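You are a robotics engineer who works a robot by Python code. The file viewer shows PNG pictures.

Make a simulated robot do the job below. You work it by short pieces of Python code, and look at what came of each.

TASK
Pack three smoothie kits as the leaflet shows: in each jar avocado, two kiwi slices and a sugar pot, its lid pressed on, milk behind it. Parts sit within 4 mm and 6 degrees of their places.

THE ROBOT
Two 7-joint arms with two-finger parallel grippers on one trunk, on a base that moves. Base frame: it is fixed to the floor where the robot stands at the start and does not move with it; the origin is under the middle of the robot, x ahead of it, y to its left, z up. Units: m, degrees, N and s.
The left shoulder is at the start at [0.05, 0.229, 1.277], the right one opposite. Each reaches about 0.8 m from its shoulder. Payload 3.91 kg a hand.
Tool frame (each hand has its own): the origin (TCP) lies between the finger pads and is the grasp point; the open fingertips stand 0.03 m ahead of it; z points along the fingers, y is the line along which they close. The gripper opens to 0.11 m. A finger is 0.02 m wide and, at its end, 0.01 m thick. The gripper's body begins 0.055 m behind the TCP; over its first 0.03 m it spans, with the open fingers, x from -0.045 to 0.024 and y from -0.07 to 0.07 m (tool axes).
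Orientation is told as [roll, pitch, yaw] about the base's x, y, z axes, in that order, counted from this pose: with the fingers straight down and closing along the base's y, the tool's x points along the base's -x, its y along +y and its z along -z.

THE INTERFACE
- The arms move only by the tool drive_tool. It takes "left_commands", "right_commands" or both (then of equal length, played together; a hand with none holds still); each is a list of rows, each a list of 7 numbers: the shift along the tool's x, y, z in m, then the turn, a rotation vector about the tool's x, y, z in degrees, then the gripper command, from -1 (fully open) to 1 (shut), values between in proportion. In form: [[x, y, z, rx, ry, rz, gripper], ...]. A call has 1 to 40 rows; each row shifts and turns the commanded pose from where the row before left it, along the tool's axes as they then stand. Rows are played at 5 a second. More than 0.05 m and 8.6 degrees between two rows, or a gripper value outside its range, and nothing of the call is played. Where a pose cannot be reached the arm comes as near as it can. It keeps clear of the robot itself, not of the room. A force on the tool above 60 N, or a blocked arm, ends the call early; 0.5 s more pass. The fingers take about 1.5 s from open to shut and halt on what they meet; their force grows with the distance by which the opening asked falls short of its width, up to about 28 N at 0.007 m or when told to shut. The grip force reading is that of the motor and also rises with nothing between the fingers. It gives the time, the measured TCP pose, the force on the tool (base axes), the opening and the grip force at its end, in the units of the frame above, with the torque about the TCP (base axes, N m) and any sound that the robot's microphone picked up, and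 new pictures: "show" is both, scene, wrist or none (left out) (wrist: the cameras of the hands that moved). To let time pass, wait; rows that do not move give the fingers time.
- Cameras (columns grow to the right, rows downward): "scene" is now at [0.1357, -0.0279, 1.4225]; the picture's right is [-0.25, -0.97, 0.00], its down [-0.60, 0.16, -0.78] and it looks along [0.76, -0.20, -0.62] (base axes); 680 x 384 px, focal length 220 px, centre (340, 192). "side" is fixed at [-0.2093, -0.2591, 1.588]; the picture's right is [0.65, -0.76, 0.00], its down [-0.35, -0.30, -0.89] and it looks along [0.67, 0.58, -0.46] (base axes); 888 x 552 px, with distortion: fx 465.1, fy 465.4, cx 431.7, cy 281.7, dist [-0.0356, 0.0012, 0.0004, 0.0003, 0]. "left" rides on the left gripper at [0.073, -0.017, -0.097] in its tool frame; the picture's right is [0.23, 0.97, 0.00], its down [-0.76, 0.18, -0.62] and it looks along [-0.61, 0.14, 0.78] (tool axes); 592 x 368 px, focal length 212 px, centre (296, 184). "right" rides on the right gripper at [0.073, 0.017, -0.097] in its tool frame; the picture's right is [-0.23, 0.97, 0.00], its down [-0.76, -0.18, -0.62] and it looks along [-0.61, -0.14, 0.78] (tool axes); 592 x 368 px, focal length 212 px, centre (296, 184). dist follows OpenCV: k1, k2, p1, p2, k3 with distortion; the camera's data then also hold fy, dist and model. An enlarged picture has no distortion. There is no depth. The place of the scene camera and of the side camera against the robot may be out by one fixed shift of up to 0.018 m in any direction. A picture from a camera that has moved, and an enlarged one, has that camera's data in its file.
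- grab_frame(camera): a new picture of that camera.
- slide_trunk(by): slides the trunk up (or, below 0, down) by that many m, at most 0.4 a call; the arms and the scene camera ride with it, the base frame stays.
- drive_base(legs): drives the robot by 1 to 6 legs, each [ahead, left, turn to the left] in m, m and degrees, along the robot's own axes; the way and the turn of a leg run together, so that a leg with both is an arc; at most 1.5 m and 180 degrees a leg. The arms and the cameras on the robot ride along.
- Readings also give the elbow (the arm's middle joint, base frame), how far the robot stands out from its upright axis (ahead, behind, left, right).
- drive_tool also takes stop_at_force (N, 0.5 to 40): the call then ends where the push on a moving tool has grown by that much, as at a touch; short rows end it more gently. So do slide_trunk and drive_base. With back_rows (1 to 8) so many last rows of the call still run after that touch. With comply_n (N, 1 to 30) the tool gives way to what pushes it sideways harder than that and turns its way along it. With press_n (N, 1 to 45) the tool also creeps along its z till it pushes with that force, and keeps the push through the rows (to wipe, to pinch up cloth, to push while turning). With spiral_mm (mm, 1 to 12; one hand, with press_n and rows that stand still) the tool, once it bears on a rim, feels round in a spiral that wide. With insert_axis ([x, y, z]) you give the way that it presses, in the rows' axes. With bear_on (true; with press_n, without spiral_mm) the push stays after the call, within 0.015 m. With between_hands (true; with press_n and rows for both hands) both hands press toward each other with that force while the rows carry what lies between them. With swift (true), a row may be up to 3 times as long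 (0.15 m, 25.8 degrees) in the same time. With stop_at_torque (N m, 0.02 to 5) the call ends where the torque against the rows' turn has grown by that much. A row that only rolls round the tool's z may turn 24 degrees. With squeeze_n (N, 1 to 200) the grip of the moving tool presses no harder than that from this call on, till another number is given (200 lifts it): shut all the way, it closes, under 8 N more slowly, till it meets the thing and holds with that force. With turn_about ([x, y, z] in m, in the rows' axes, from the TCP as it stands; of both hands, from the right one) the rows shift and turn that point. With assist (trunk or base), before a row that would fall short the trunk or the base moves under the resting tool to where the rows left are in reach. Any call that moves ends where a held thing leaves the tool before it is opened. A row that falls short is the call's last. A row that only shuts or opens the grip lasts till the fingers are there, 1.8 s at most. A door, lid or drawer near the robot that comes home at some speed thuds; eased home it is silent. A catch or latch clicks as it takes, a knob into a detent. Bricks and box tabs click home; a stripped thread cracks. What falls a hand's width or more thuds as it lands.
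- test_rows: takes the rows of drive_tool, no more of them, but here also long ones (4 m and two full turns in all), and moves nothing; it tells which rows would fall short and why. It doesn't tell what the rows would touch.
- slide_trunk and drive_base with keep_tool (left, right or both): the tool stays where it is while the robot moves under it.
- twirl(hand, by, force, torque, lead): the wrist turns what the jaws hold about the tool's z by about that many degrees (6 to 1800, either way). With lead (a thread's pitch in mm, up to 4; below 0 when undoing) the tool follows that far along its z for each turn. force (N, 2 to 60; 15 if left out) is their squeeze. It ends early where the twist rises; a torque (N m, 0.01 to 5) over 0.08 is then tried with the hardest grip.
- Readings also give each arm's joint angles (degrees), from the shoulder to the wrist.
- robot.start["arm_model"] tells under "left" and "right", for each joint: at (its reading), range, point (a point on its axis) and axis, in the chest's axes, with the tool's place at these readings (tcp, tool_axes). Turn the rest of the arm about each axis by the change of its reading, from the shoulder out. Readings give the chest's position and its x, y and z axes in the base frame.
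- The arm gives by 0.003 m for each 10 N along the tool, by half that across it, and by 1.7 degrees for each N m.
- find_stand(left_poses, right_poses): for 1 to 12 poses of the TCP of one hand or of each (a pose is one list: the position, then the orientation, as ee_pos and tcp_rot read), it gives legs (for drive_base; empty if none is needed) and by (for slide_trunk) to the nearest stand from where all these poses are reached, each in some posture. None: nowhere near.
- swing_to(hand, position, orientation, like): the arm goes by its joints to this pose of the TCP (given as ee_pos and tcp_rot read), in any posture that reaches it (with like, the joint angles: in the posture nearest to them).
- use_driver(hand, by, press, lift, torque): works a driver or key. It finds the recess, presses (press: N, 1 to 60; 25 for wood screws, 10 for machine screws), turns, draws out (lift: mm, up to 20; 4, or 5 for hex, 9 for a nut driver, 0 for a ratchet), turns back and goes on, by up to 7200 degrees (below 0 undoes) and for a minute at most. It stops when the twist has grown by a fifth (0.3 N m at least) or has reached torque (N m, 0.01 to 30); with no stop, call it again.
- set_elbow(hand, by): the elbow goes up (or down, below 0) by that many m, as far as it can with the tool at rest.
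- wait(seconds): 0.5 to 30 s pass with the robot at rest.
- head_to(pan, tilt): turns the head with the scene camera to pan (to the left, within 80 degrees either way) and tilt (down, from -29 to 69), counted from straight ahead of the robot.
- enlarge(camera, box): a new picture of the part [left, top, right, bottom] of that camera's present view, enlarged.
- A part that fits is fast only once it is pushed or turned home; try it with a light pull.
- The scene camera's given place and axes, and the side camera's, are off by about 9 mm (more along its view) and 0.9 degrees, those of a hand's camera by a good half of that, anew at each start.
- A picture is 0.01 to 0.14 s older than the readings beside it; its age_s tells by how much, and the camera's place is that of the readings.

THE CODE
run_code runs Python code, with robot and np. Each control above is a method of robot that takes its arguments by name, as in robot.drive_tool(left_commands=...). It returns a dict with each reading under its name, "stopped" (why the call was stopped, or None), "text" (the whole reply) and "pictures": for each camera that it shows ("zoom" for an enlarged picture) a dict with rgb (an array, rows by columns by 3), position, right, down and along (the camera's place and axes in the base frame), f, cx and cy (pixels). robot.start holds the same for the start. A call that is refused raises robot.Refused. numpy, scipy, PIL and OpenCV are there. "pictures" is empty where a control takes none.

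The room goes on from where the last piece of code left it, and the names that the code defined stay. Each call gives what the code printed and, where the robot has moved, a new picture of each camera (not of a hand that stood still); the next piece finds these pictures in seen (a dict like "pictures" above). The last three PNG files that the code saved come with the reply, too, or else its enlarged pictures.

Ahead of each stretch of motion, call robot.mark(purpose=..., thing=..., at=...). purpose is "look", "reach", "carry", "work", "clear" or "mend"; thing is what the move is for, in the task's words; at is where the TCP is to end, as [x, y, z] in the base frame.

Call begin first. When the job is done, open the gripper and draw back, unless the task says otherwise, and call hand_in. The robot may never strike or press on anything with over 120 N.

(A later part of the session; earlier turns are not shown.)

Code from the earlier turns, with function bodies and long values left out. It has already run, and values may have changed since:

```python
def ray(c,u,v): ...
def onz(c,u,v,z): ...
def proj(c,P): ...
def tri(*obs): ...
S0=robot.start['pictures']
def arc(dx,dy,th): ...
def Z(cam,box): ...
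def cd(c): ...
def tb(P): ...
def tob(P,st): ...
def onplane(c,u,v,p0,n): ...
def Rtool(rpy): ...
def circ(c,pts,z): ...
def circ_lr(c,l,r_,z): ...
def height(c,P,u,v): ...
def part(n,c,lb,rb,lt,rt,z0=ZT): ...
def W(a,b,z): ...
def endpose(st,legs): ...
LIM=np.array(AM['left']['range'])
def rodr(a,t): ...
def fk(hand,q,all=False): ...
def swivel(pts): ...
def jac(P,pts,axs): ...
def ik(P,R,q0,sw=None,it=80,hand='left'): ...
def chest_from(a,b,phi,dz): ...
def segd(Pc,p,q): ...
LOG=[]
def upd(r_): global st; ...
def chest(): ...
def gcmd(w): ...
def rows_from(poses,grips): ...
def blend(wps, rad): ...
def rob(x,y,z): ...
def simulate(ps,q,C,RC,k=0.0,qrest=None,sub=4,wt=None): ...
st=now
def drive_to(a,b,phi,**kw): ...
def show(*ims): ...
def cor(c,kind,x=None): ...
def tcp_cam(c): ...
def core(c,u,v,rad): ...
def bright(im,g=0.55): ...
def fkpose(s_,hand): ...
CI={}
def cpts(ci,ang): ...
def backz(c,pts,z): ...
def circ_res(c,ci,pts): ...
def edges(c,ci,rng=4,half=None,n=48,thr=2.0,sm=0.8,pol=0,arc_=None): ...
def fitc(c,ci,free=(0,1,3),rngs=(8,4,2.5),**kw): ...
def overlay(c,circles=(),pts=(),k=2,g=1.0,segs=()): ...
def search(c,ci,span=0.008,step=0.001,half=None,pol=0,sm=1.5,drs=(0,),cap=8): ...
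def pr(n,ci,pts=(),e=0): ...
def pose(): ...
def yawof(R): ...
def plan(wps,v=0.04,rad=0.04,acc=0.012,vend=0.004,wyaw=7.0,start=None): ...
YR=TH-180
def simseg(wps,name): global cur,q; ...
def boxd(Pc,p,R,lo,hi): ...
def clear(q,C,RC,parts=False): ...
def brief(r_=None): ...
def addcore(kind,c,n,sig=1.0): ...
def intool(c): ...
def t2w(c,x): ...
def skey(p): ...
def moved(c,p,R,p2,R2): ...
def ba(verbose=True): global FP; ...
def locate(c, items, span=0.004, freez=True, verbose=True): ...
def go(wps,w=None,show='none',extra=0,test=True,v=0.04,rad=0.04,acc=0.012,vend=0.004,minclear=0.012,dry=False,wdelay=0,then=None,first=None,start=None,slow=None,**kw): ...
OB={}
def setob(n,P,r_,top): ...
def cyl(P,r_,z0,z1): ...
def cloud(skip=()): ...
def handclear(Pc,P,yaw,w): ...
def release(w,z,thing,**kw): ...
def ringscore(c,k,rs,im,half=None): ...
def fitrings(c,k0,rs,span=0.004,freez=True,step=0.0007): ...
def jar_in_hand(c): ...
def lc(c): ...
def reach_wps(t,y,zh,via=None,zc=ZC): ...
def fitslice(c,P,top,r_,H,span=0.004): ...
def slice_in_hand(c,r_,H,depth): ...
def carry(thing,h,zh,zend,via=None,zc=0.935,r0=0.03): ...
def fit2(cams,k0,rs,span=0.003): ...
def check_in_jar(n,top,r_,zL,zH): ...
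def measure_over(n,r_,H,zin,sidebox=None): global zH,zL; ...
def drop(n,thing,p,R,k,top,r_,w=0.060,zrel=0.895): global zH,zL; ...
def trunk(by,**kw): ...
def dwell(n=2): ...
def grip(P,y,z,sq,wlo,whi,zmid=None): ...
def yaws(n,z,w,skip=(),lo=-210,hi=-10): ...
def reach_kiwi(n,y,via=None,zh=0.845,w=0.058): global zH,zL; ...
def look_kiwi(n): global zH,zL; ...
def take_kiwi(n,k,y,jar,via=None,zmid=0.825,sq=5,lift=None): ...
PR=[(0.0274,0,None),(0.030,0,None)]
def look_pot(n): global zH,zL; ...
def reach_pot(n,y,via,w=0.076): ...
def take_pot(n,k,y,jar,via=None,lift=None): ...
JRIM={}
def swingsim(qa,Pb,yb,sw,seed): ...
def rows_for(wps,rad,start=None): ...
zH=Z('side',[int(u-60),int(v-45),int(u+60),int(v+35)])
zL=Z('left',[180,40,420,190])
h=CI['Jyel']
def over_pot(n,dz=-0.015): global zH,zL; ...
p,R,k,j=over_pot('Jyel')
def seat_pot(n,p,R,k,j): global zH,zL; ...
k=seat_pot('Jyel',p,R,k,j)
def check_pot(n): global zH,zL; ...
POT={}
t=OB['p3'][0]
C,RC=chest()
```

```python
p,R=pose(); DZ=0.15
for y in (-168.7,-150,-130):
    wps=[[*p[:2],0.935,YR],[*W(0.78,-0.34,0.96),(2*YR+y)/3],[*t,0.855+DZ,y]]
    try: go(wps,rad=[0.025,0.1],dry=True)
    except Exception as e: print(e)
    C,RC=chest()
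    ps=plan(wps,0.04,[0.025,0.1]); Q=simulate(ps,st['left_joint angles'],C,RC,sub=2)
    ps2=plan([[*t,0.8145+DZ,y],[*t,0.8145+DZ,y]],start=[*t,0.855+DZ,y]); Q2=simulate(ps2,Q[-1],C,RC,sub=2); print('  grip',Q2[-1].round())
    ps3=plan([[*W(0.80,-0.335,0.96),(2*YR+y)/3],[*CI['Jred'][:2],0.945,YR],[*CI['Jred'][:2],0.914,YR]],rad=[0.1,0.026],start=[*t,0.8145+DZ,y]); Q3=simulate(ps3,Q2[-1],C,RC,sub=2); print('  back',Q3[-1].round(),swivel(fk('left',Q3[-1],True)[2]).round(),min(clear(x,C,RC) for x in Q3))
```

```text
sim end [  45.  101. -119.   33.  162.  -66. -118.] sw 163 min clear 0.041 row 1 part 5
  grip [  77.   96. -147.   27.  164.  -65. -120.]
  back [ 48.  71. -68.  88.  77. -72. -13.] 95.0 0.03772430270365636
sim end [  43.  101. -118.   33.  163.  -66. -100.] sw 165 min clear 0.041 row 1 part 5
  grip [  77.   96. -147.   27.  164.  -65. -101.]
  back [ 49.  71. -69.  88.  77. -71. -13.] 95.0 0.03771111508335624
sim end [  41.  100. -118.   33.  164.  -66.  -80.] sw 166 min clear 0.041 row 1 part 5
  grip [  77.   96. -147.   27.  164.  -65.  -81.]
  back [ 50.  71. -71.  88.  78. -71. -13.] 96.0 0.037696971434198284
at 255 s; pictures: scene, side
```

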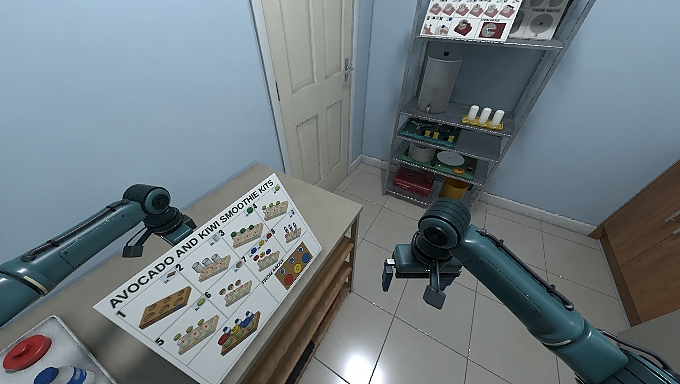

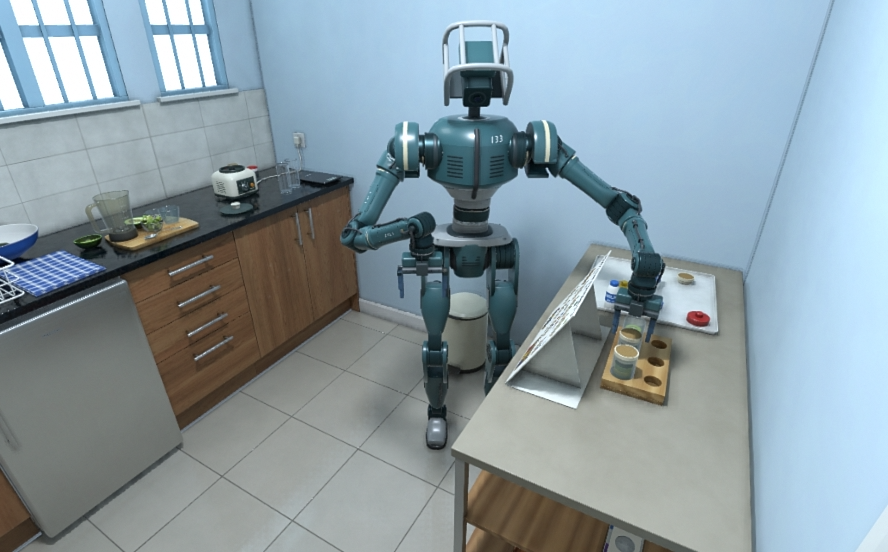

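```python
print(LIM)
for i,l in enumerate(LOG):
    if l['chest position'][2]<1.24 or (i+1<len(LOG) and LOG[i+1]['chest position'][2]<1.24) or (i and LOG[i-1]['chest position'][2]<1.24):
        print(i,l['time_s'],tb(l['left_ee_pos']),l['left_tcp_rot'][2],l['left_joint angles'],round(l['chest position'][2],3))
```

```text
[[ -66.  170.]
 [ -23.  147.]
 [-147.  147.]
 [   2.  144.]
 [-164.  164.]
 [-115.  115.]
 [-172.  172.]]
27 108.8 [ 0.977  -0.4741  1.0227] -89.7 [69.6, 93.2, -91.1, 39.9, 107.4, -77.0, -6.3] 1.275
28 111.3 [ 0.976  -0.4746  0.8628] -89.6 [76.5, 92.8, -97.6, 39.2, 106.7, -77.3, -6.5] 1.117
29 114.0 [ 0.9751 -0.4766  0.8111] -90.0 [66.9, 86.8, -105.5, 32.6, 123.0, -69.1, -11.7] 1.117
30 114.5 [ 0.9751 -0.4766  0.8111] -90.0 [66.8, 86.8, -105.5, 32.6, 123.0, -69.1, -11.7] 1.117
31 117.1 [ 0.9738 -0.4758  0.9707] -90.1 [65.9, 86.7, -104.9, 32.3, 123.5, -69.1, -11.9] 1.277
62 183.6 [ 1.0427 -0.447   1.0042] -109.9 [76.2, 99.2, -106.9, 40.8, 115.4, -72.4, -34.1] 1.274
63 186.0 [ 1.0405 -0.4489  0.8533] -109.9 [80.4, 99.6, -109.2, 41.2, 113.3, -72.8, -33.5] 1.125
64 188.6 [ 1.0395 -0.4484  0.8084] -110.0 [78.4, 93.1, -127.3, 35.1, 133.3, -64.8, -39.7] 1.125
65 189.5 [ 1.0394 -0.4483  0.8084] -110.0 [78.4, 93.1, -127.3, 35.1, 133.4, -64.8, -39.7] 1.125
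66 191.9 [ 1.0409 -0.4489  0.9584] -110.0 [75.7, 93.2, -124.6, 35.4, 133.4, -64.8, -39.6] 1.273
at 255 s; pictures: none, as the robot has not moved
```

```python
C,RC=chest(); p,R=pose(); y=-140; res=[]
for DZ in (0.15,0.18,0.21):
  for via in [(0.78,-0.34,0.96),(0.78,-0.42,0.96),(0.78,-0.46,1.0),(0.78,-0.40,1.02),(0.76,-0.33,0.93),(0.85,-0.30,0.93),(0.85,-0.48,1.02)]:
    wps=[[*p[:2],0.935,YR],[*W(*via),(2*YR+y)/3],[*t,0.855+DZ,y]]
    ps=plan(wps,0.04,[0.025,0.1],start=[*p,YR]); Q=simulate(ps,st['left_joint angles'],C,RC,sub=2)
    ps2=plan([[*t,0.8145+DZ,y]],start=[*t,0.855+DZ,y]); Q2=simulate(ps2,Q[-1],C,RC,sub=2)
    ps3=plan([[*W(0.80,-0.335,0.96),(2*YR+y)/3],[*CI['Jred'][:2],0.945,YR],[*CI['Jred'][:2],0.914,YR]],rad=[0.1,0.026],start=[*t,0.8145+DZ,y]); Q3=simulate(ps3,Q2[-1],C,RC,sub=2)
    A=np.vstack([Q,Q2,Q3]); m=np.minimum(A-LIM[:,0],LIM[:,1]-A).min()
    print(DZ,via,'grip',Q2[-1].round(),'margin %.0f'%m,'maxstep %.0f'%np.abs(np.diff(A,axis=0)).max(),'sw back %.0f'%swivel(fk('left',Q3[-1],True)[2]),'cl %.3f'%min(clear(x,C,RC) for x in Q))
```

```text
0.15 (0.78, -0.34, 0.96) grip [  77.   96. -147.   27.  164.  -65.  -91.] margin 0 maxstep 15 sw back 95 cl 0.041
0.15 (0.78, -0.42, 0.96) grip [  77.   96. -147.   27.  164.  -65.  -91.] margin 0 maxstep 15 sw back 95 cl 0.042
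0.15 (0.78, -0.46, 1.0) grip [  77.   96. -147.   27.  164.  -65.  -91.] margin 0 maxstep 15 sw back 95 cl 0.042
0.15 (0.78, -0.4, 1.02) grip [  77.   96. -147.   27.  164.  -65.  -91.] margin 0 maxstep 15 sw back 95 cl 0.041
0.15 (0.76, -0.33, 0.93) grip [  77.   96. -147.   27.  164.  -65.  -91.] margin 0 maxstep 15 sw back 95 cl 0.041
0.15 (0.85, -0.3, 0.93) grip [  77.   96. -147.   27.  164.  -65.  -91.] margin 0 maxstep 15 sw back 95 cl 0.040
0.15 (0.85, -0.48, 1.02) grip [  77.   96. -147.   27.  164.  -65.  -91.] margin 0 maxstep 15 sw back 95 cl 0.042
0.18 (0.78, -0.34, 0.96) grip [  48.   99. -124.   32.  164.  -65.  -90.] margin 0 maxstep 10 sw back 84 cl 0.041
0.18 (0.78, -0.42, 0.96) grip [  48.   99. -124.   32.  164.  -65.  -90.] margin 0 maxstep 10 sw back 84 cl 0.042
0.18 (0.78, -0.46, 1.0) grip [  48.   99. -124.   32.  164.  -65.  -90.] margin 0 maxstep 11 sw back 84 cl 0.042
0.18 (0.78, -0.4, 1.02) grip [  51.  100. -125.   32.  161.  -66.  -89.] margin 3 maxstep 10 sw back 86 cl 0.041
0.18 (0.76, -0.33, 0.93) grip [  48.   99. -124.   32.  164.  -65.  -90.] margin 0 maxstep 10 sw back 84 cl 0.041
0.18 (0.85, -0.3, 0.93) grip [  48.   99. -124.   32.  164.  -65.  -90.] margin 0 maxstep 10 sw back 84 cl 0.040
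0.18 (0.85, -0.48, 1.02) grip [  48.   99. -124.   32.  164.  -65.  -90.] margin 0 maxstep 11 sw back 84 cl 0.042
0.21 (0.78, -0.34, 0.96) grip [  46.  104. -112.   35.  154.  -68.  -87.] margin 10 maxstep 10 sw back 83 cl 0.041
0.21 (0.78, -0.42, 0.96) grip [  39.  103. -111.   35.  160.  -67.  -88.] margin 4 maxstep 10 sw back 75 cl 0.042
0.21 (0.78, -0.46, 1.0) grip [  42.  104. -112.   35.  157.  -67.  -88.] margin 7 maxstep 11 sw back 79 cl 0.042
0.21 (0.78, -0.4, 1.02) grip [  49.  104. -113.   35.  151.  -68.  -86.] margin 13 maxstep 10 sw back 86 cl 0.041
0.21 (0.76, -0.33, 0.93) grip [  44.  104. -112.   35.  156.  -67.  -87.] margin 8 maxstep 10 sw back 80 cl 0.041
0.21 (0.85, -0.3, 0.93) grip [  45.  104. -112.   35.  155.  -68.  -87.] margin 9 maxstep 10 sw back 82 cl 0.040
0.21 (0.85, -0.48, 1.02) grip [  41.  103. -111.   35.  159.  -67.  -88.] margin 5 maxstep 11 sw back 77 cl 0.042
at 255 s; pictures: none, as the robot has not moved
```

```python
DZ=0.18; y=-140; p,R=pose()
robot.mark(purpose='reach',thing='sugar pot',at=[*map(float,t),0.8145])
go([[*p[:2],0.94,YR],[*W(0.78,-0.39,1.02),(2*YR+y)/3],[*t,0.852+DZ,y]],rad=[0.025,0.1])
assert st['stopped'] is None
trunk(-DZ); print(st['stands out'])
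k=look_pot('p3')
```

```text
sim end [  45.  105. -110.   36.  152.  -68.  -86.] sw 154 min clear 0.041 row 1 part 5
t 259.5 stop None tcp [ 1.1475 -0.4024  1.0338] F [-0.1, 0.4, 0.1] T [0.02, -0.02, -0.02] w 0.0757 gf 0.1
   q [54.8, 106.7, -109.8, 37.1, 142.0, -69.7, -83.2] sw 144 clear 0.327 chest [0.755  0.3141 1.2775] -138.4
   rows 22 cam tcp [ 1.1476 -0.4029  1.0331] err(mm) [-1.1  0.8  1.1] rpy [  -0.11   -0.34 -140.25]
t 262.3 stop None tcp [ 1.1471 -0.4013  0.8536] F [0.0, 0.5, -0.2] T [0.02, -0.02, 0.01] w 0.0757 gf 0.0
   q [55.0, 106.7, -109.8, 37.2, 141.6, -69.8, -83.0] sw 144 clear 0.237 chest [0.7554 0.3133 1.099 ] -138.4
   cam tcp [ 1.1478 -0.4022  0.8523] rpy [  -0.19   -0.18 -140.1 ]
[0.429, 0.295, 0.873, 0.445]
pot [ 1.1477 -0.4033  0.7995] shift [-1.   0.4  0. ] free z [ 1.1471 -0.4039  0.7977]
at 262 s; pictures: scene, right, left, side, v96_748946.png
```

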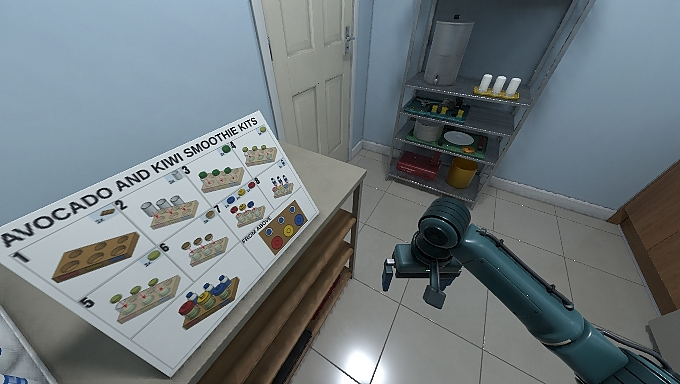

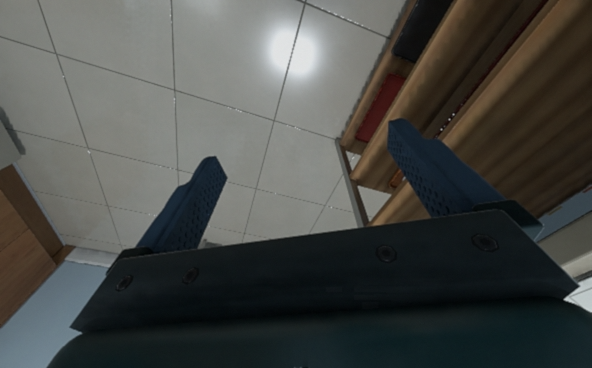

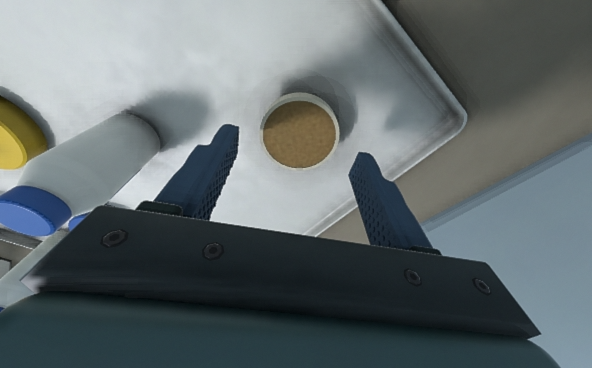

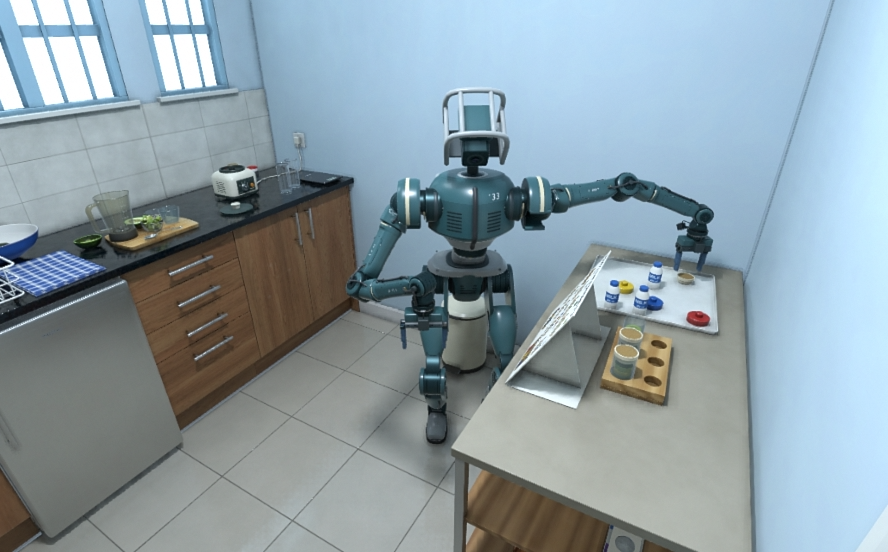

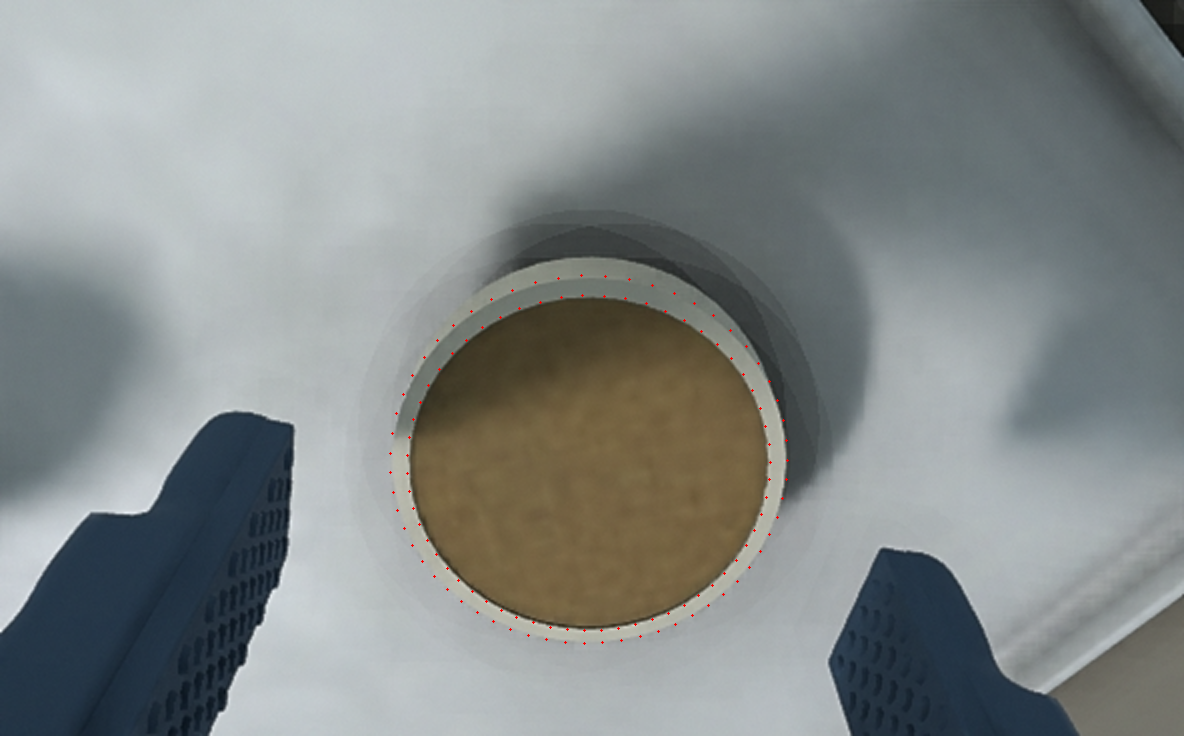

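```python
k=W(1.1472,-0.4040,0.798)
grip(k,y,0.8132,20,0.055,0.062,zmid=0.834); del OB['p3']
h=CI['Jred']; robot.mark(purpose='carry',thing='sugar pot',at=[float(h[0]),float(h[1]),0.8925])
trunk(DZ); assert st['stopped'] is None
go([[*W(0.80,-0.335,0.965),YR+10],[*h[:2],0.945,YR],[*h[:2],0.914,YR]],rad=[0.1,0.026])
assert st['stopped'] is None
p,R,k,j=over_pot('Jred')
```

```text
sim end [  64.  101. -127.   33.  150.  -66.  -86.] sw 152 min clear 0.228 row 4 part 0
t 264.7 stop None tcp [ 1.1481 -0.4044  0.8142] F [0.3, 0.1, -1.4] T [0.02, 0.0, -0.02] w 0.0581 gf 16.8
   q [69.7, 102.6, -126.1, 32.7, 142.7, -67.3, -83.9] sw 146 clear 0.230 chest [0.7554 0.3133 1.0986] -138.4
   rows 6 cam tcp [ 1.1479 -0.4065  0.8151] err(mm) [ 0.7 -2.5  1.9] rpy [   0.25    0.06 -139.78]
held 0.0581 16.3
t 267.8 stop None tcp [ 1.1478 -0.4035  0.9941] F [-0.2, 0.5, -0.5] T [-0.01, 0.0, -0.01] w 0.0581 gf 17.5
   q [72.7, 102.9, -127.0, 32.8, 140.5, -67.4, -83.3] sw 143 clear 0.320 chest [0.7553 0.3132 1.2806] -138.4
   cam tcp [ 1.1481 -0.4051  0.994 ] rpy [   0.24    0.05 -139.88]
sim end [ 53.  71. -76.  88.  79. -69. -13.] sw 98 min clear 0.038 row 16 part 5
t 271.8 stop None tcp [ 0.6179 -0.2852  0.9141] F [1.1, 0.7, -1.4] T [0.01, 0.03, 0.04] w 0.0581 gf 17.2
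   q [51.5, 70.9, -73.0, 88.2, 78.4, -70.2, -12.4] sw 96 clear 0.037 chest [0.7557 0.3147 1.2798] -138.4
   rows 19 cam tcp [ 0.617  -0.2857  0.9133] err(mm) [-1.3  1.8 -0.7] rpy [  -0.27   -0.08 -168.47]
   seen [-1.5  0.5  0. ] 48 0.11
   tcp [ 0.6184 -0.2863  0.9132] shift [ 1.4 -0.6 -0.1]
pot top [ 0.6185 -0.286   0.8981] in hand [  0.1   0.3 -15.1] from hole [0.2 1.5]
jar rim [ 0.6194 -0.288   0.8628] from hole [ 1.1 -0.5]
at 272 s; pictures: scene, right, left, side, v100_394917.png, v100_359447.png
```

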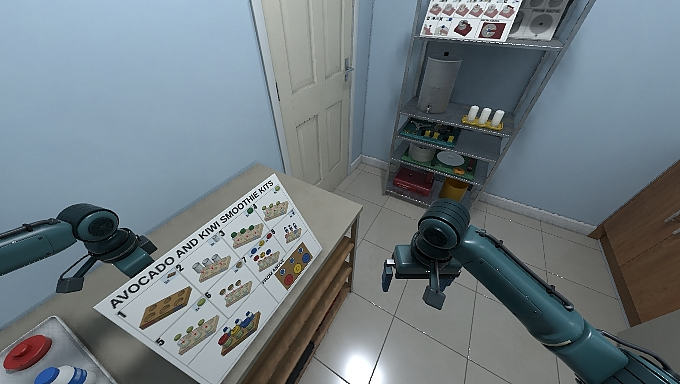

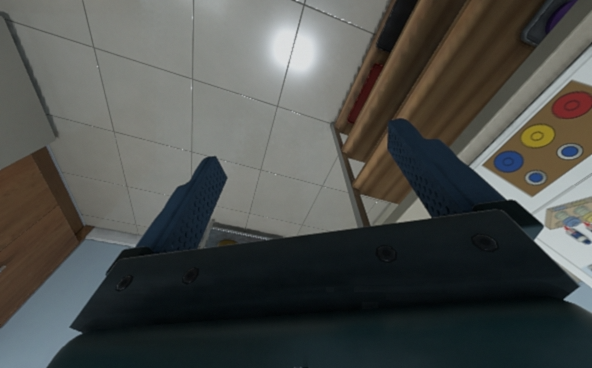

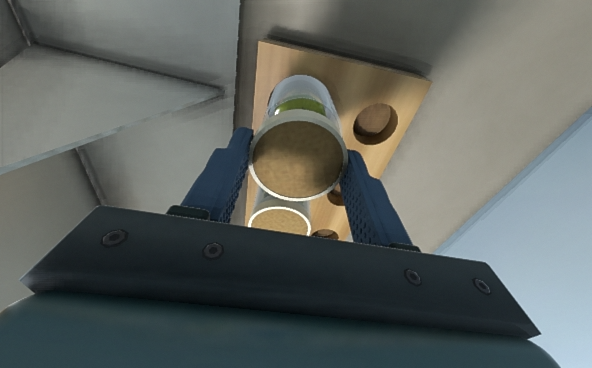

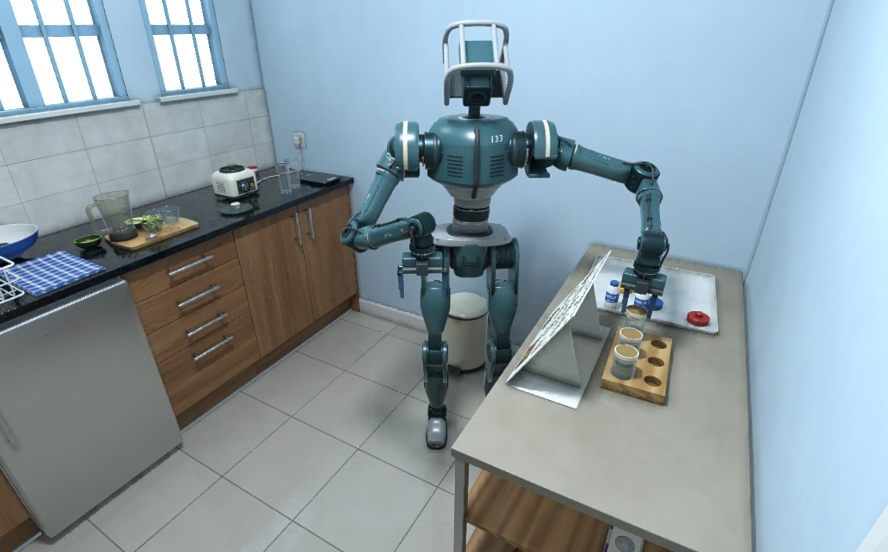

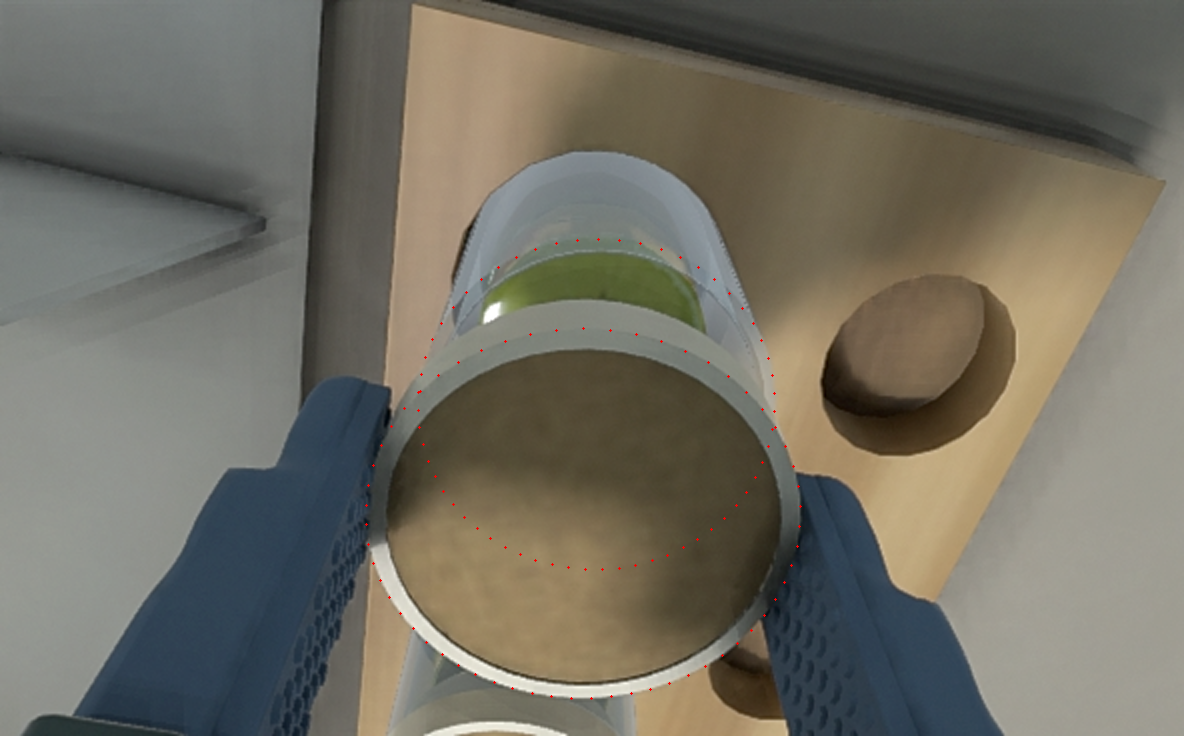

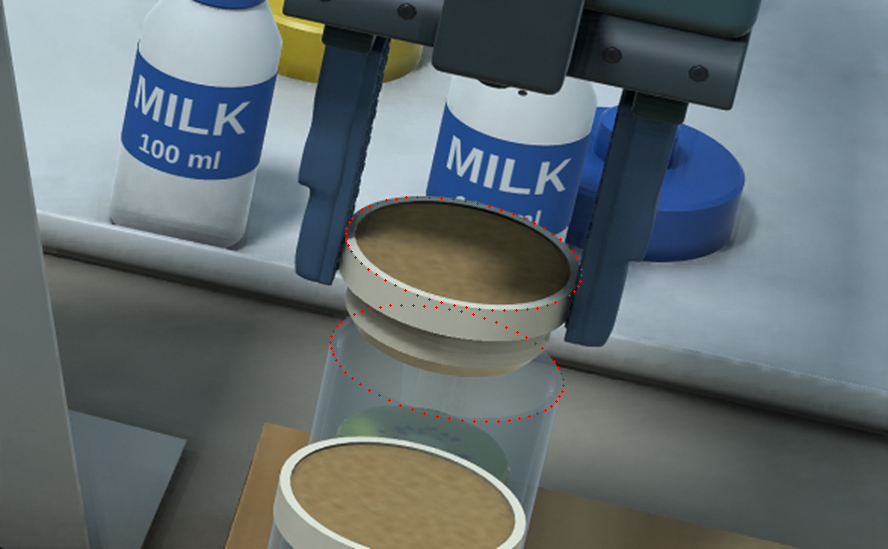

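```python
k=seat_pot('Jred',p,R,k,j)
```

```text
sim end [ 50.  69. -74.  85.  78. -67. -14.] sw 98 min clear 0.036 row 6 part 7
t 274.1 stop stopped in row 7 (left hand): the force on the tool changed by as much as was asked; the commanded pose now lies on the row's line, as far along as the tool got tcp [ 0.6184 -0.2889  0.8925] F [0.2, -0.3, 0.3] T [0.05, -0.01, -0.04] w 0.0581 gf 16.7
   q [49.8, 69.2, -73.7, 85.5, 77.1, -67.9, -13.4] sw 97 clear 0.035 chest [0.7558 0.3148 1.2798] -138.4
   >> stopped in row 7 (left hand): the force on the tool changed by as much as was asked; the commanded pose now lies on the row's line, as far along as the tool got
   rows 7 cam tcp [ 0.6187 -0.2889  0.8915] err(mm) [-0.6 -0.7 -0.8] rpy [   0.26    0.31 -168.98]
pot top [ 0.6192 -0.2886  0.8775] from jar rim [-0.2 -0.6 14.7]
at 274 s; pictures: scene, left, side, v101_918033.png
```

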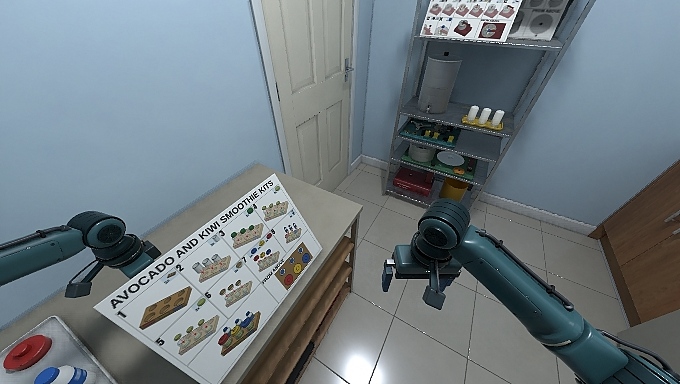

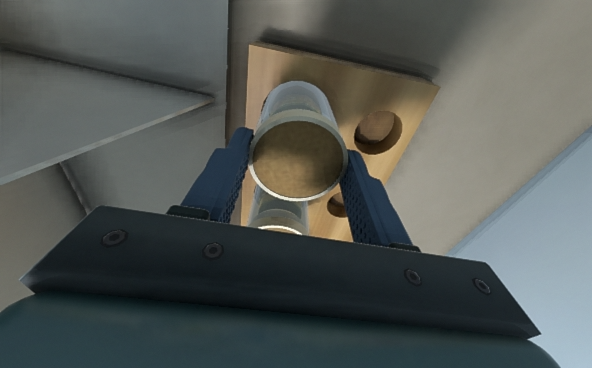

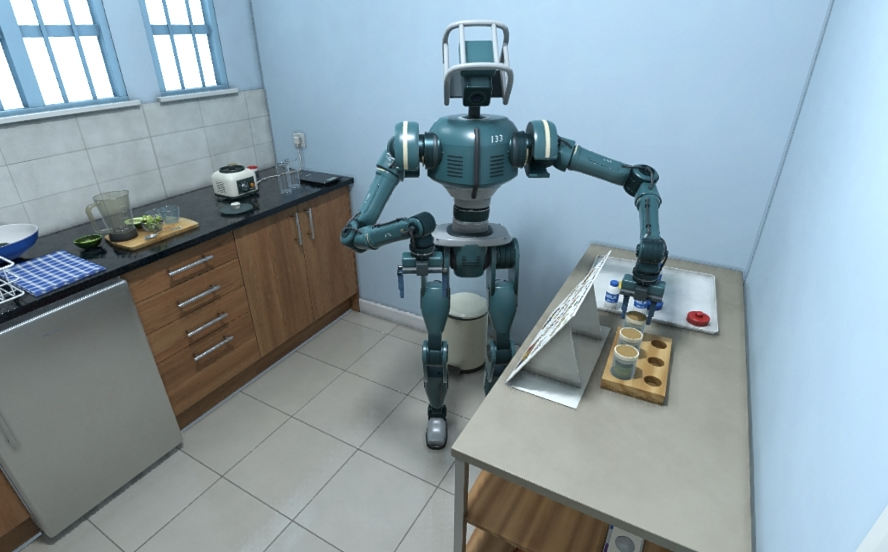

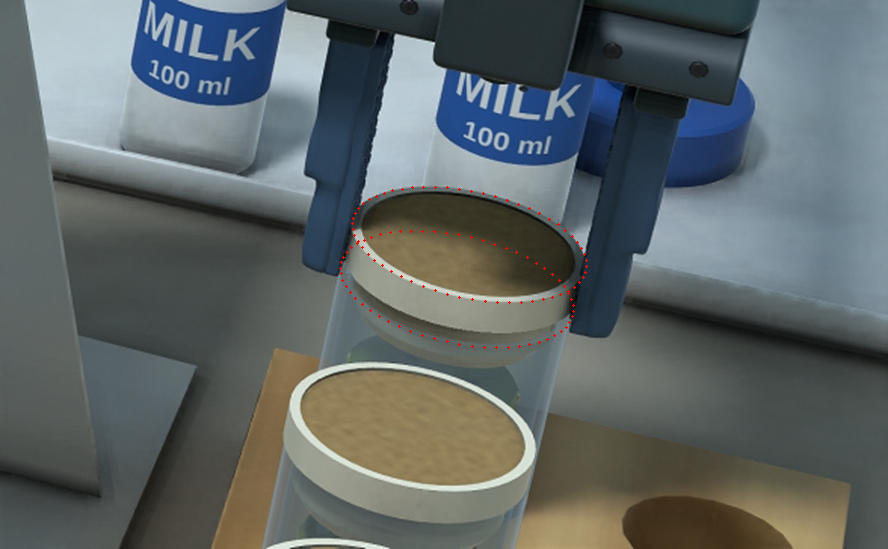

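```python
release(0.076,0.93,'sugar pot')
POT['Jred']=check_pot('Jred')
u,v=proj(cor(S0['side'],'side'),[*OB['lR'][0],0.79]); zR=Z('side',[int(u-25),int(v-16),int(u+25),int(v+16)])
zS=Z('scene',[170,215,330,365])
show(zR['rgb'],zS['rgb'])
```

```text
released 0.076 [-0.4, 0.6, 0.0] None []
pot top [ 0.6194 -0.288   0.8727] from jar rim [0.  0.  9.9]
at 275 s; pictures: scene, left, side, v102_536515.png, v102_876700.png, v102_934241.png
```

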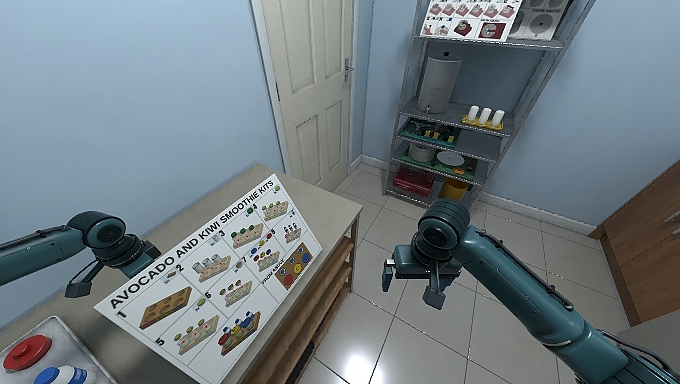

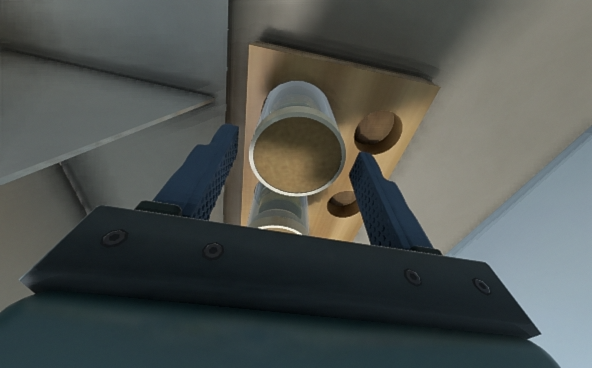

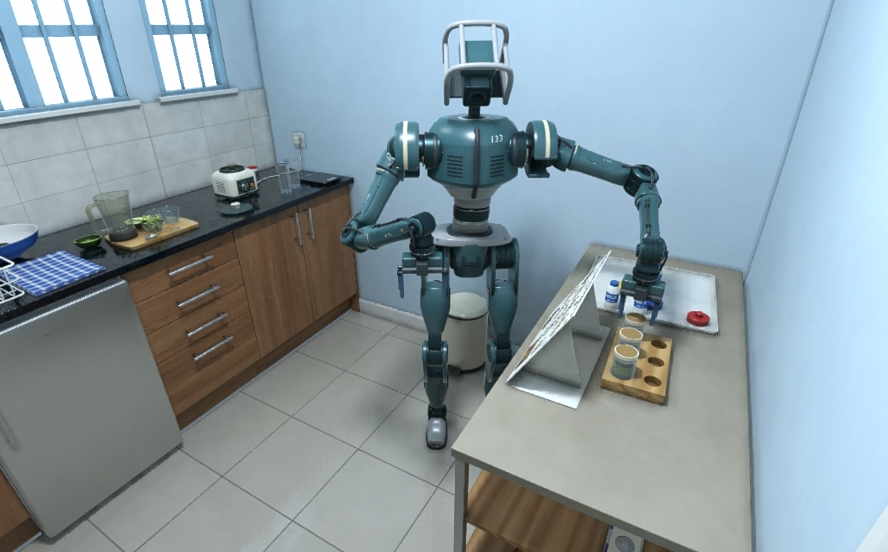

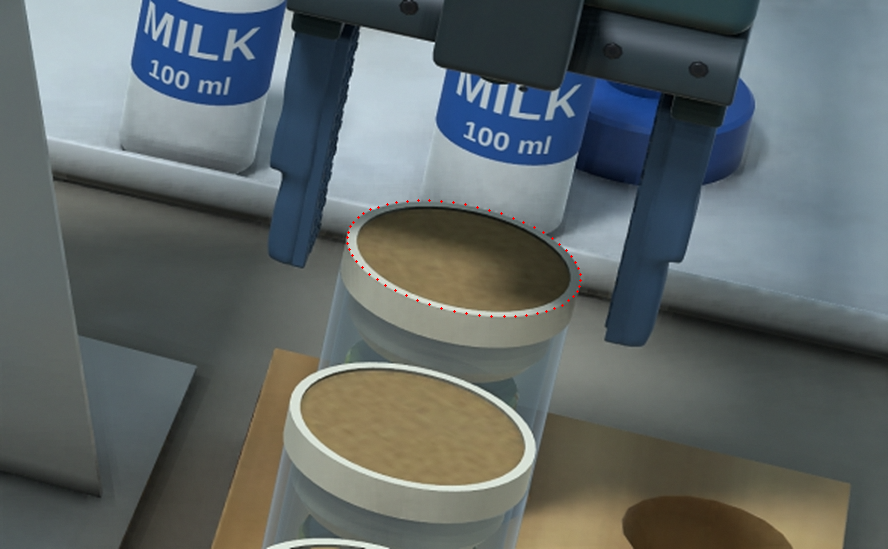

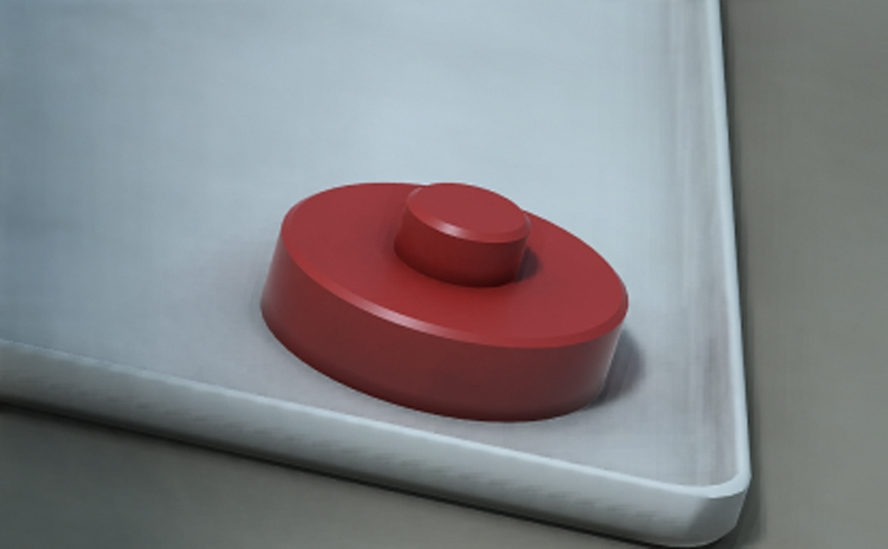

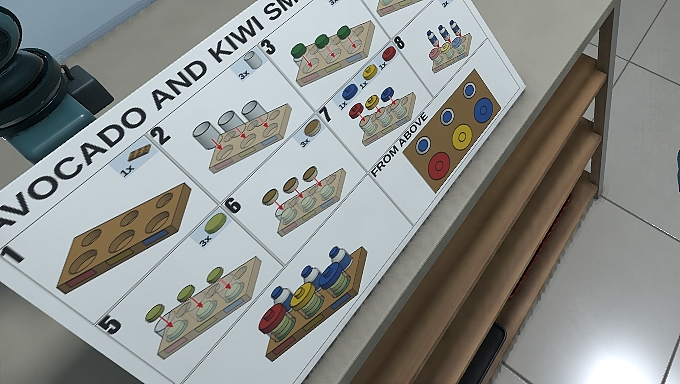

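```python
cs=cor(zR,'side'); t=OB['lR'][0]
# fit lid model: bottom ring (near half) at tray floor, etc.
b0,_,e=fitc(cs,[*t,0.7757,0.034],free=(0,1,3),rngs=(14,8,4),half='near'); print('bottom',tb(b0[:3]),b0[3],e)
def fit_zr(c,xy,z,r_,half=None,rngs=(10,5,3)):
    k,pts,e=fitc(c,[*xy,z,r_],free=(2,3),rngs=rngs,half=half); print(k[2:].round(4),len(pts),round(e,2)); return k
k1=fit_zr(cs,b0[:2],0.7915,0.034,'near',(6,4,3))
k2=fit_zr(cs,b0[:2],0.793,0.033,'far')
k3=fit_zr(cs,b0[:2],0.805,0.012,'near',(6,4,3))
k4=fit_zr(cs,b0[:2],0.806,0.011,'far',(6,4,3))
k5=fit_zr(cs,b0[:2],0.793,0.012,'near',(8,4,3))
show(overlay(cs,[b0,k1,k2,k3,k4,k5],k=1.5,g=0.7))
for n in ('lR','lY','lB'): yaws(n,0.8235,0.042)
```

```text
bottom [ 0.863  -0.4611  0.7757] 0.03343177014572053 0.09491798952708524
[0.803  0.0446] 7 0.5
[0.7954 0.0329] 18 0.59
[0.8034 0.0123] 2 0.21
numpy/_core/fromnumeric.py:3860: RuntimeWarning: Mean of empty slice.
  return _methods._mean(a, axis=axis, dtype=dtype,
numpy/_core/_methods.py:144: RuntimeWarning: invalid value encountered in scalar divide
  ret = ret.dtype.type(ret / rcount)
[436.6901 849.2199] 0 nan
[0.795  0.0126] 13 0.55
lR [ 0.8666 -0.461 ] -210:23 -200:21 -190:20 -180:20 -170:21 -160:21 -150:20 -140:20 -130:22 -120:24 -110:27 -100:28 -90:28 -80:29 -70:29 -60:28 -50:28 -40:26 -30:23 -20:21 -10:20
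lY [ 0.9759 -0.209 ] -210:48 -200:56 -190:60 -180:50 -170:43 -160:38 -150:37 -140:40 -130:41 -120:39 -110:37 -100:39 -90:45 -80:53 -70:52 -60:52 -50:54 -40:55 -30:53 -20:52 -10:53
lB [ 0.903  -0.3164] -210:18 -200:20 -190:21 -180:19 -170:17 -160:19 -150:21 -140:11 -130:6 -120:6 -110:8 -100:8 -90:7 -80:6 -70:9 -60:17 -50:26 -40:34 -30:37 -20:37 -10:37
at 275 s; pictures: v102_391954.png
```

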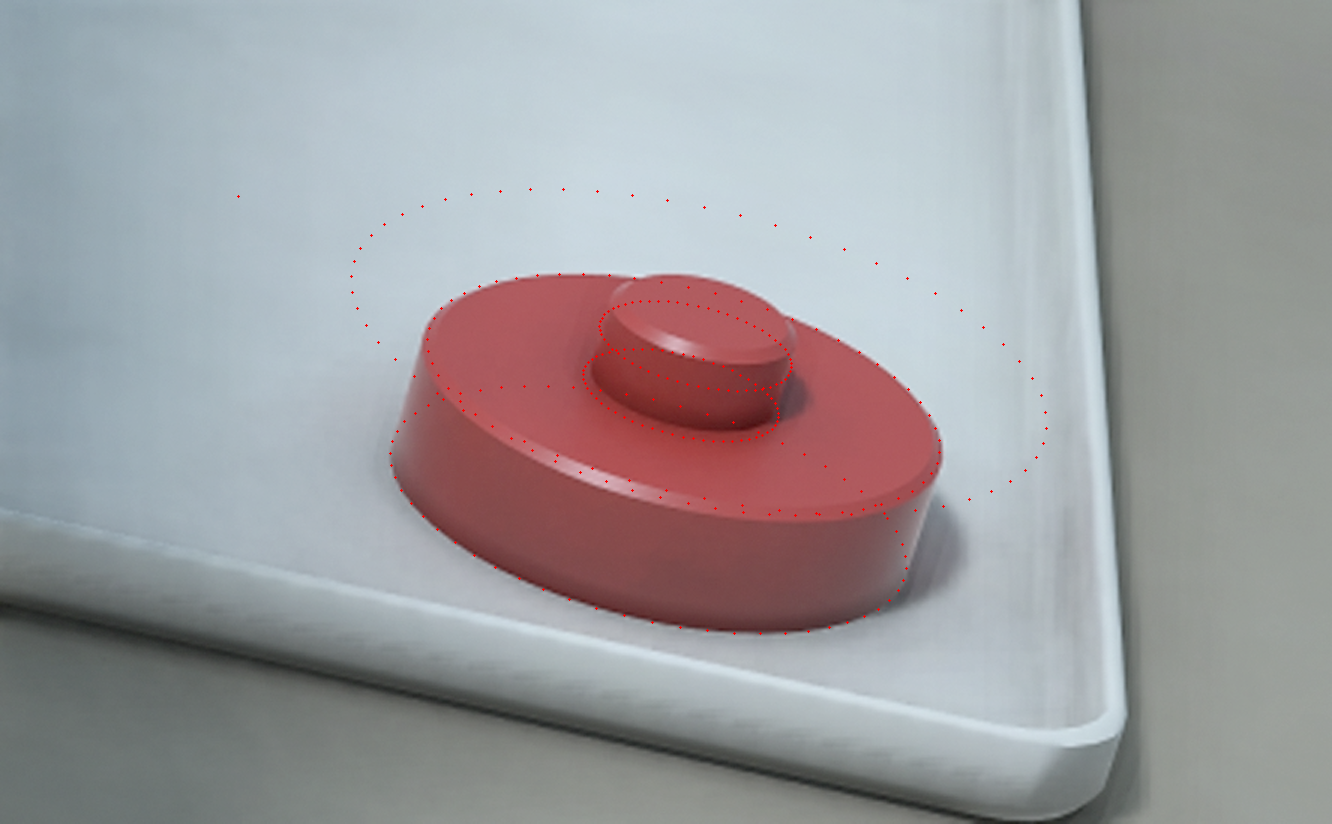

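```python
for n in ('lR','lY','lB'): OB[n][1]=0.0335; OB[n][2]=0.796
C,RC=chest(); p,R=pose()
def simtrip(q,p0,n,y,via,jar,DZ=0,zc=0.932,zg=0.826,zc2=0.945,zend=0.905,via2=None):
    t=OB[n][0]; h=CI[jar]; via2=via if via2 is None else via2
    wps=[[*p0[:2],zc,YR]]+[[*W(a,b,zz),yy] for a,b,zz,yy in via]+([[*t,zc,y]] if DZ==0 else [[*t,zg+0.035+DZ,y]])+[[*t,zg+DZ,y]]
    ps=plan(wps,0.04,[0.025]+[0.1]*len(via)+[0.03],start=[*p0,YR]); Q=simulate(ps,q,C,RC,sub=2)
    wps=([[*t,zc2,y]] if DZ==0 else [])+[[*W(a,b,zz),yy] for a,b,zz,yy in via2[::-1]]+[[*h[:2],zc2,YR],[*h[:2],zend,YR]]
    ps=plan(wps,0.04,([0.03] if DZ==0 else [])+[0.1]*len(via2)+[0.025],start=[*t,zg+DZ,y]); Q2=simulate(ps,Q[-1],C,RC,sub=2)
    A=np.vstack([Q,Q2]); m=np.minimum(A-LIM[:,0],LIM[:,1]-A).min()
    print(n,'grip',Q[-1].round(),'end',Q2[-1].round(),'margin %.0f'%m,'maxstep %.0f'%np.abs(np.diff(A,axis=0)).max(),'min|q6| %.0f'%np.abs(A[:,5]).min(),'sw back %.0f'%swivel(fk('left',Q2[-1],True)[2]),'cl %.3f'%min(clear(x,C,RC) for x in A))
    return Q2[-1],np.r_[h[:2],zend]
q=st['left_joint angles']; p0=p
q,p0=simtrip(q,p0,'lY',-160,[(0.78,-0.30,0.94,-165)],'Jyel')
q,p0=simtrip(q,p0,'lB',YR,[],'Jblu')
for DZ in (0,0.04,0.08):
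    simtrip(q,p0,'lR',-160,[(0.70,-0.34,0.945,-165)],'Jred',DZ=DZ)
print('other order')
q=st['left_joint angles']; p0=p
q,p0=simtrip(q,p0,'lB',YR,[],'Jblu')
q,p0=simtrip(q,p0,'lY',-160,[(0.78,-0.30,0.94,-165)],'Jyel')
simtrip(q,p0,'lR',-160,[(0.70,-0.34,0.945,-165)],'Jred',DZ=0.08)
```

```text
lY grip [  38.  102. -117.   99.   92.  -11.  -29.] end [ 55.  54. -69.  71.  73. -76. -15.] margin 25 maxstep 7 min|q6| 11 sw back 85 cl 0.039
lB grip [ 33.  92. -95.  80. 111. -30. -54.] end [ 62.  34. -66.  44.  69. -79. -22.] margin 31 maxstep 8 min|q6| 30 sw back 75 cl 0.041
lR grip [ 38.  60. -63.  12. 105. -63. -79.] end [ 43.  69. -63.  87.  75. -72. -14.] margin 7 maxstep 12 min|q6| 62 sw back 93 cl 0.038
lR grip [ 35.  71. -64.  32. 106. -63. -69.] end [ 44.  69. -65.  87.  76. -71. -14.] margin 30 maxstep 11 min|q6| 60 sw back 93 cl 0.038
lR grip [ 36.  78. -65.  42. 105. -65. -64.] end [ 44.  69. -64.  87.  76. -71. -14.] margin 33 maxstep 9 min|q6| 62 sw back 93 cl 0.038
other order
lB grip [ 37.  92. -99.  80. 110. -30. -54.] end [ 63.  34. -70.  44.  72. -77. -22.] margin 33 maxstep 8 min|q6| 30 sw back 78 cl 0.039
lY grip [  33.  101. -113.   99.   93.  -10.  -29.] end [ 53.  53. -65.  71.  72. -78. -15.] margin 25 maxstep 10 min|q6| 10 sw back 82 cl 0.040
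lR grip [ 36.  78. -65.  42. 105. -64. -64.] end [ 44.  69. -65.  87.  76. -71. -14.] margin 35 maxstep 9 min|q6| 62 sw back 93 cl 0.038
at 275 s; pictures: none, as the robot has not moved
```

```python
LT=0.796
LRINGS=[(0.0325,0,'far'),(0.0334,-0.020,'near'),(0.0334,-0.0012,'near'),(0.012,0,'near'),(0.011,0.012,None)]
def look_lid(n):
    global zL
    t=OB[n][0]; zL=Z('left',[190,50,410,200]); cc=cor(zL,'left'); k=fitrings(cc,[*t,LT],LRINGS,span=0.005,freez=False); k3=fitrings(cc,k,LRINGS,span=0.0007)
    print('lid',tb(k),'shift',((tb(k)-tb([*t,LT]))*1000).round(1),'free z',tb(k3))
    show(overlay(cc,[[k3[0],k3[1],k3[2]+z,r_] for r_,z,_ in LRINGS])); return k3
def reach_lid(n,y,via,DZ=0):
    t=OB[n][0]; p,R=pose(); zc=0.935
    wps=[[*p[:2],zc,YR]]+[[*W(a,b,zz),yy] for a,b,zz,yy in via]+([[*t,zc,y]] if DZ==0 else [])+[[*t,0.858+DZ,y]]
    robot.mark(purpose='reach',thing={'R':'red','Y':'yellow','B':'blue'}[n[1]]+' lid',at=[*map(float,t),0.8265])
    go(wps,rad=[0.025]+[0.1]*len(via)+([0.035] if DZ==0 else []),w=0.044,wdelay=4); assert st['stopped'] is None
    if DZ: trunk(-DZ)
    return look_lid(n)
y=-160
k=reach_lid('lY',y,[(0.78,-0.30,0.94,-165)])
```

```text
sim end [  39.  108. -114.  104.   93.  -16.  -32.] sw 161 min clear 0.039 row 1 part 5
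t 278.2 stop None tcp [ 0.9759 -0.2078  0.8574] F [1.0, -0.7, -0.4] T [0.0, 0.0, 0.03] w 0.0442 gf 0.1
   q [38.7, 108.3, -114.0, 104.2, 91.8, -15.5, -31.1] sw 161 clear 0.226 chest [0.7558 0.3148 1.2797] -138.4
   rows 16 cam tcp [ 0.9763 -0.209   0.8578] err(mm) [ 0.4  0.  -0.2] rpy [   0.09   -0.13 -160.16]
lid [ 0.9757 -0.2095  0.796 ] shift [-0.2 -0.5  0. ] free z [ 0.9757 -0.2095  0.796 ]
at 278 s; pictures: scene, left, side, v103_131322.png
```

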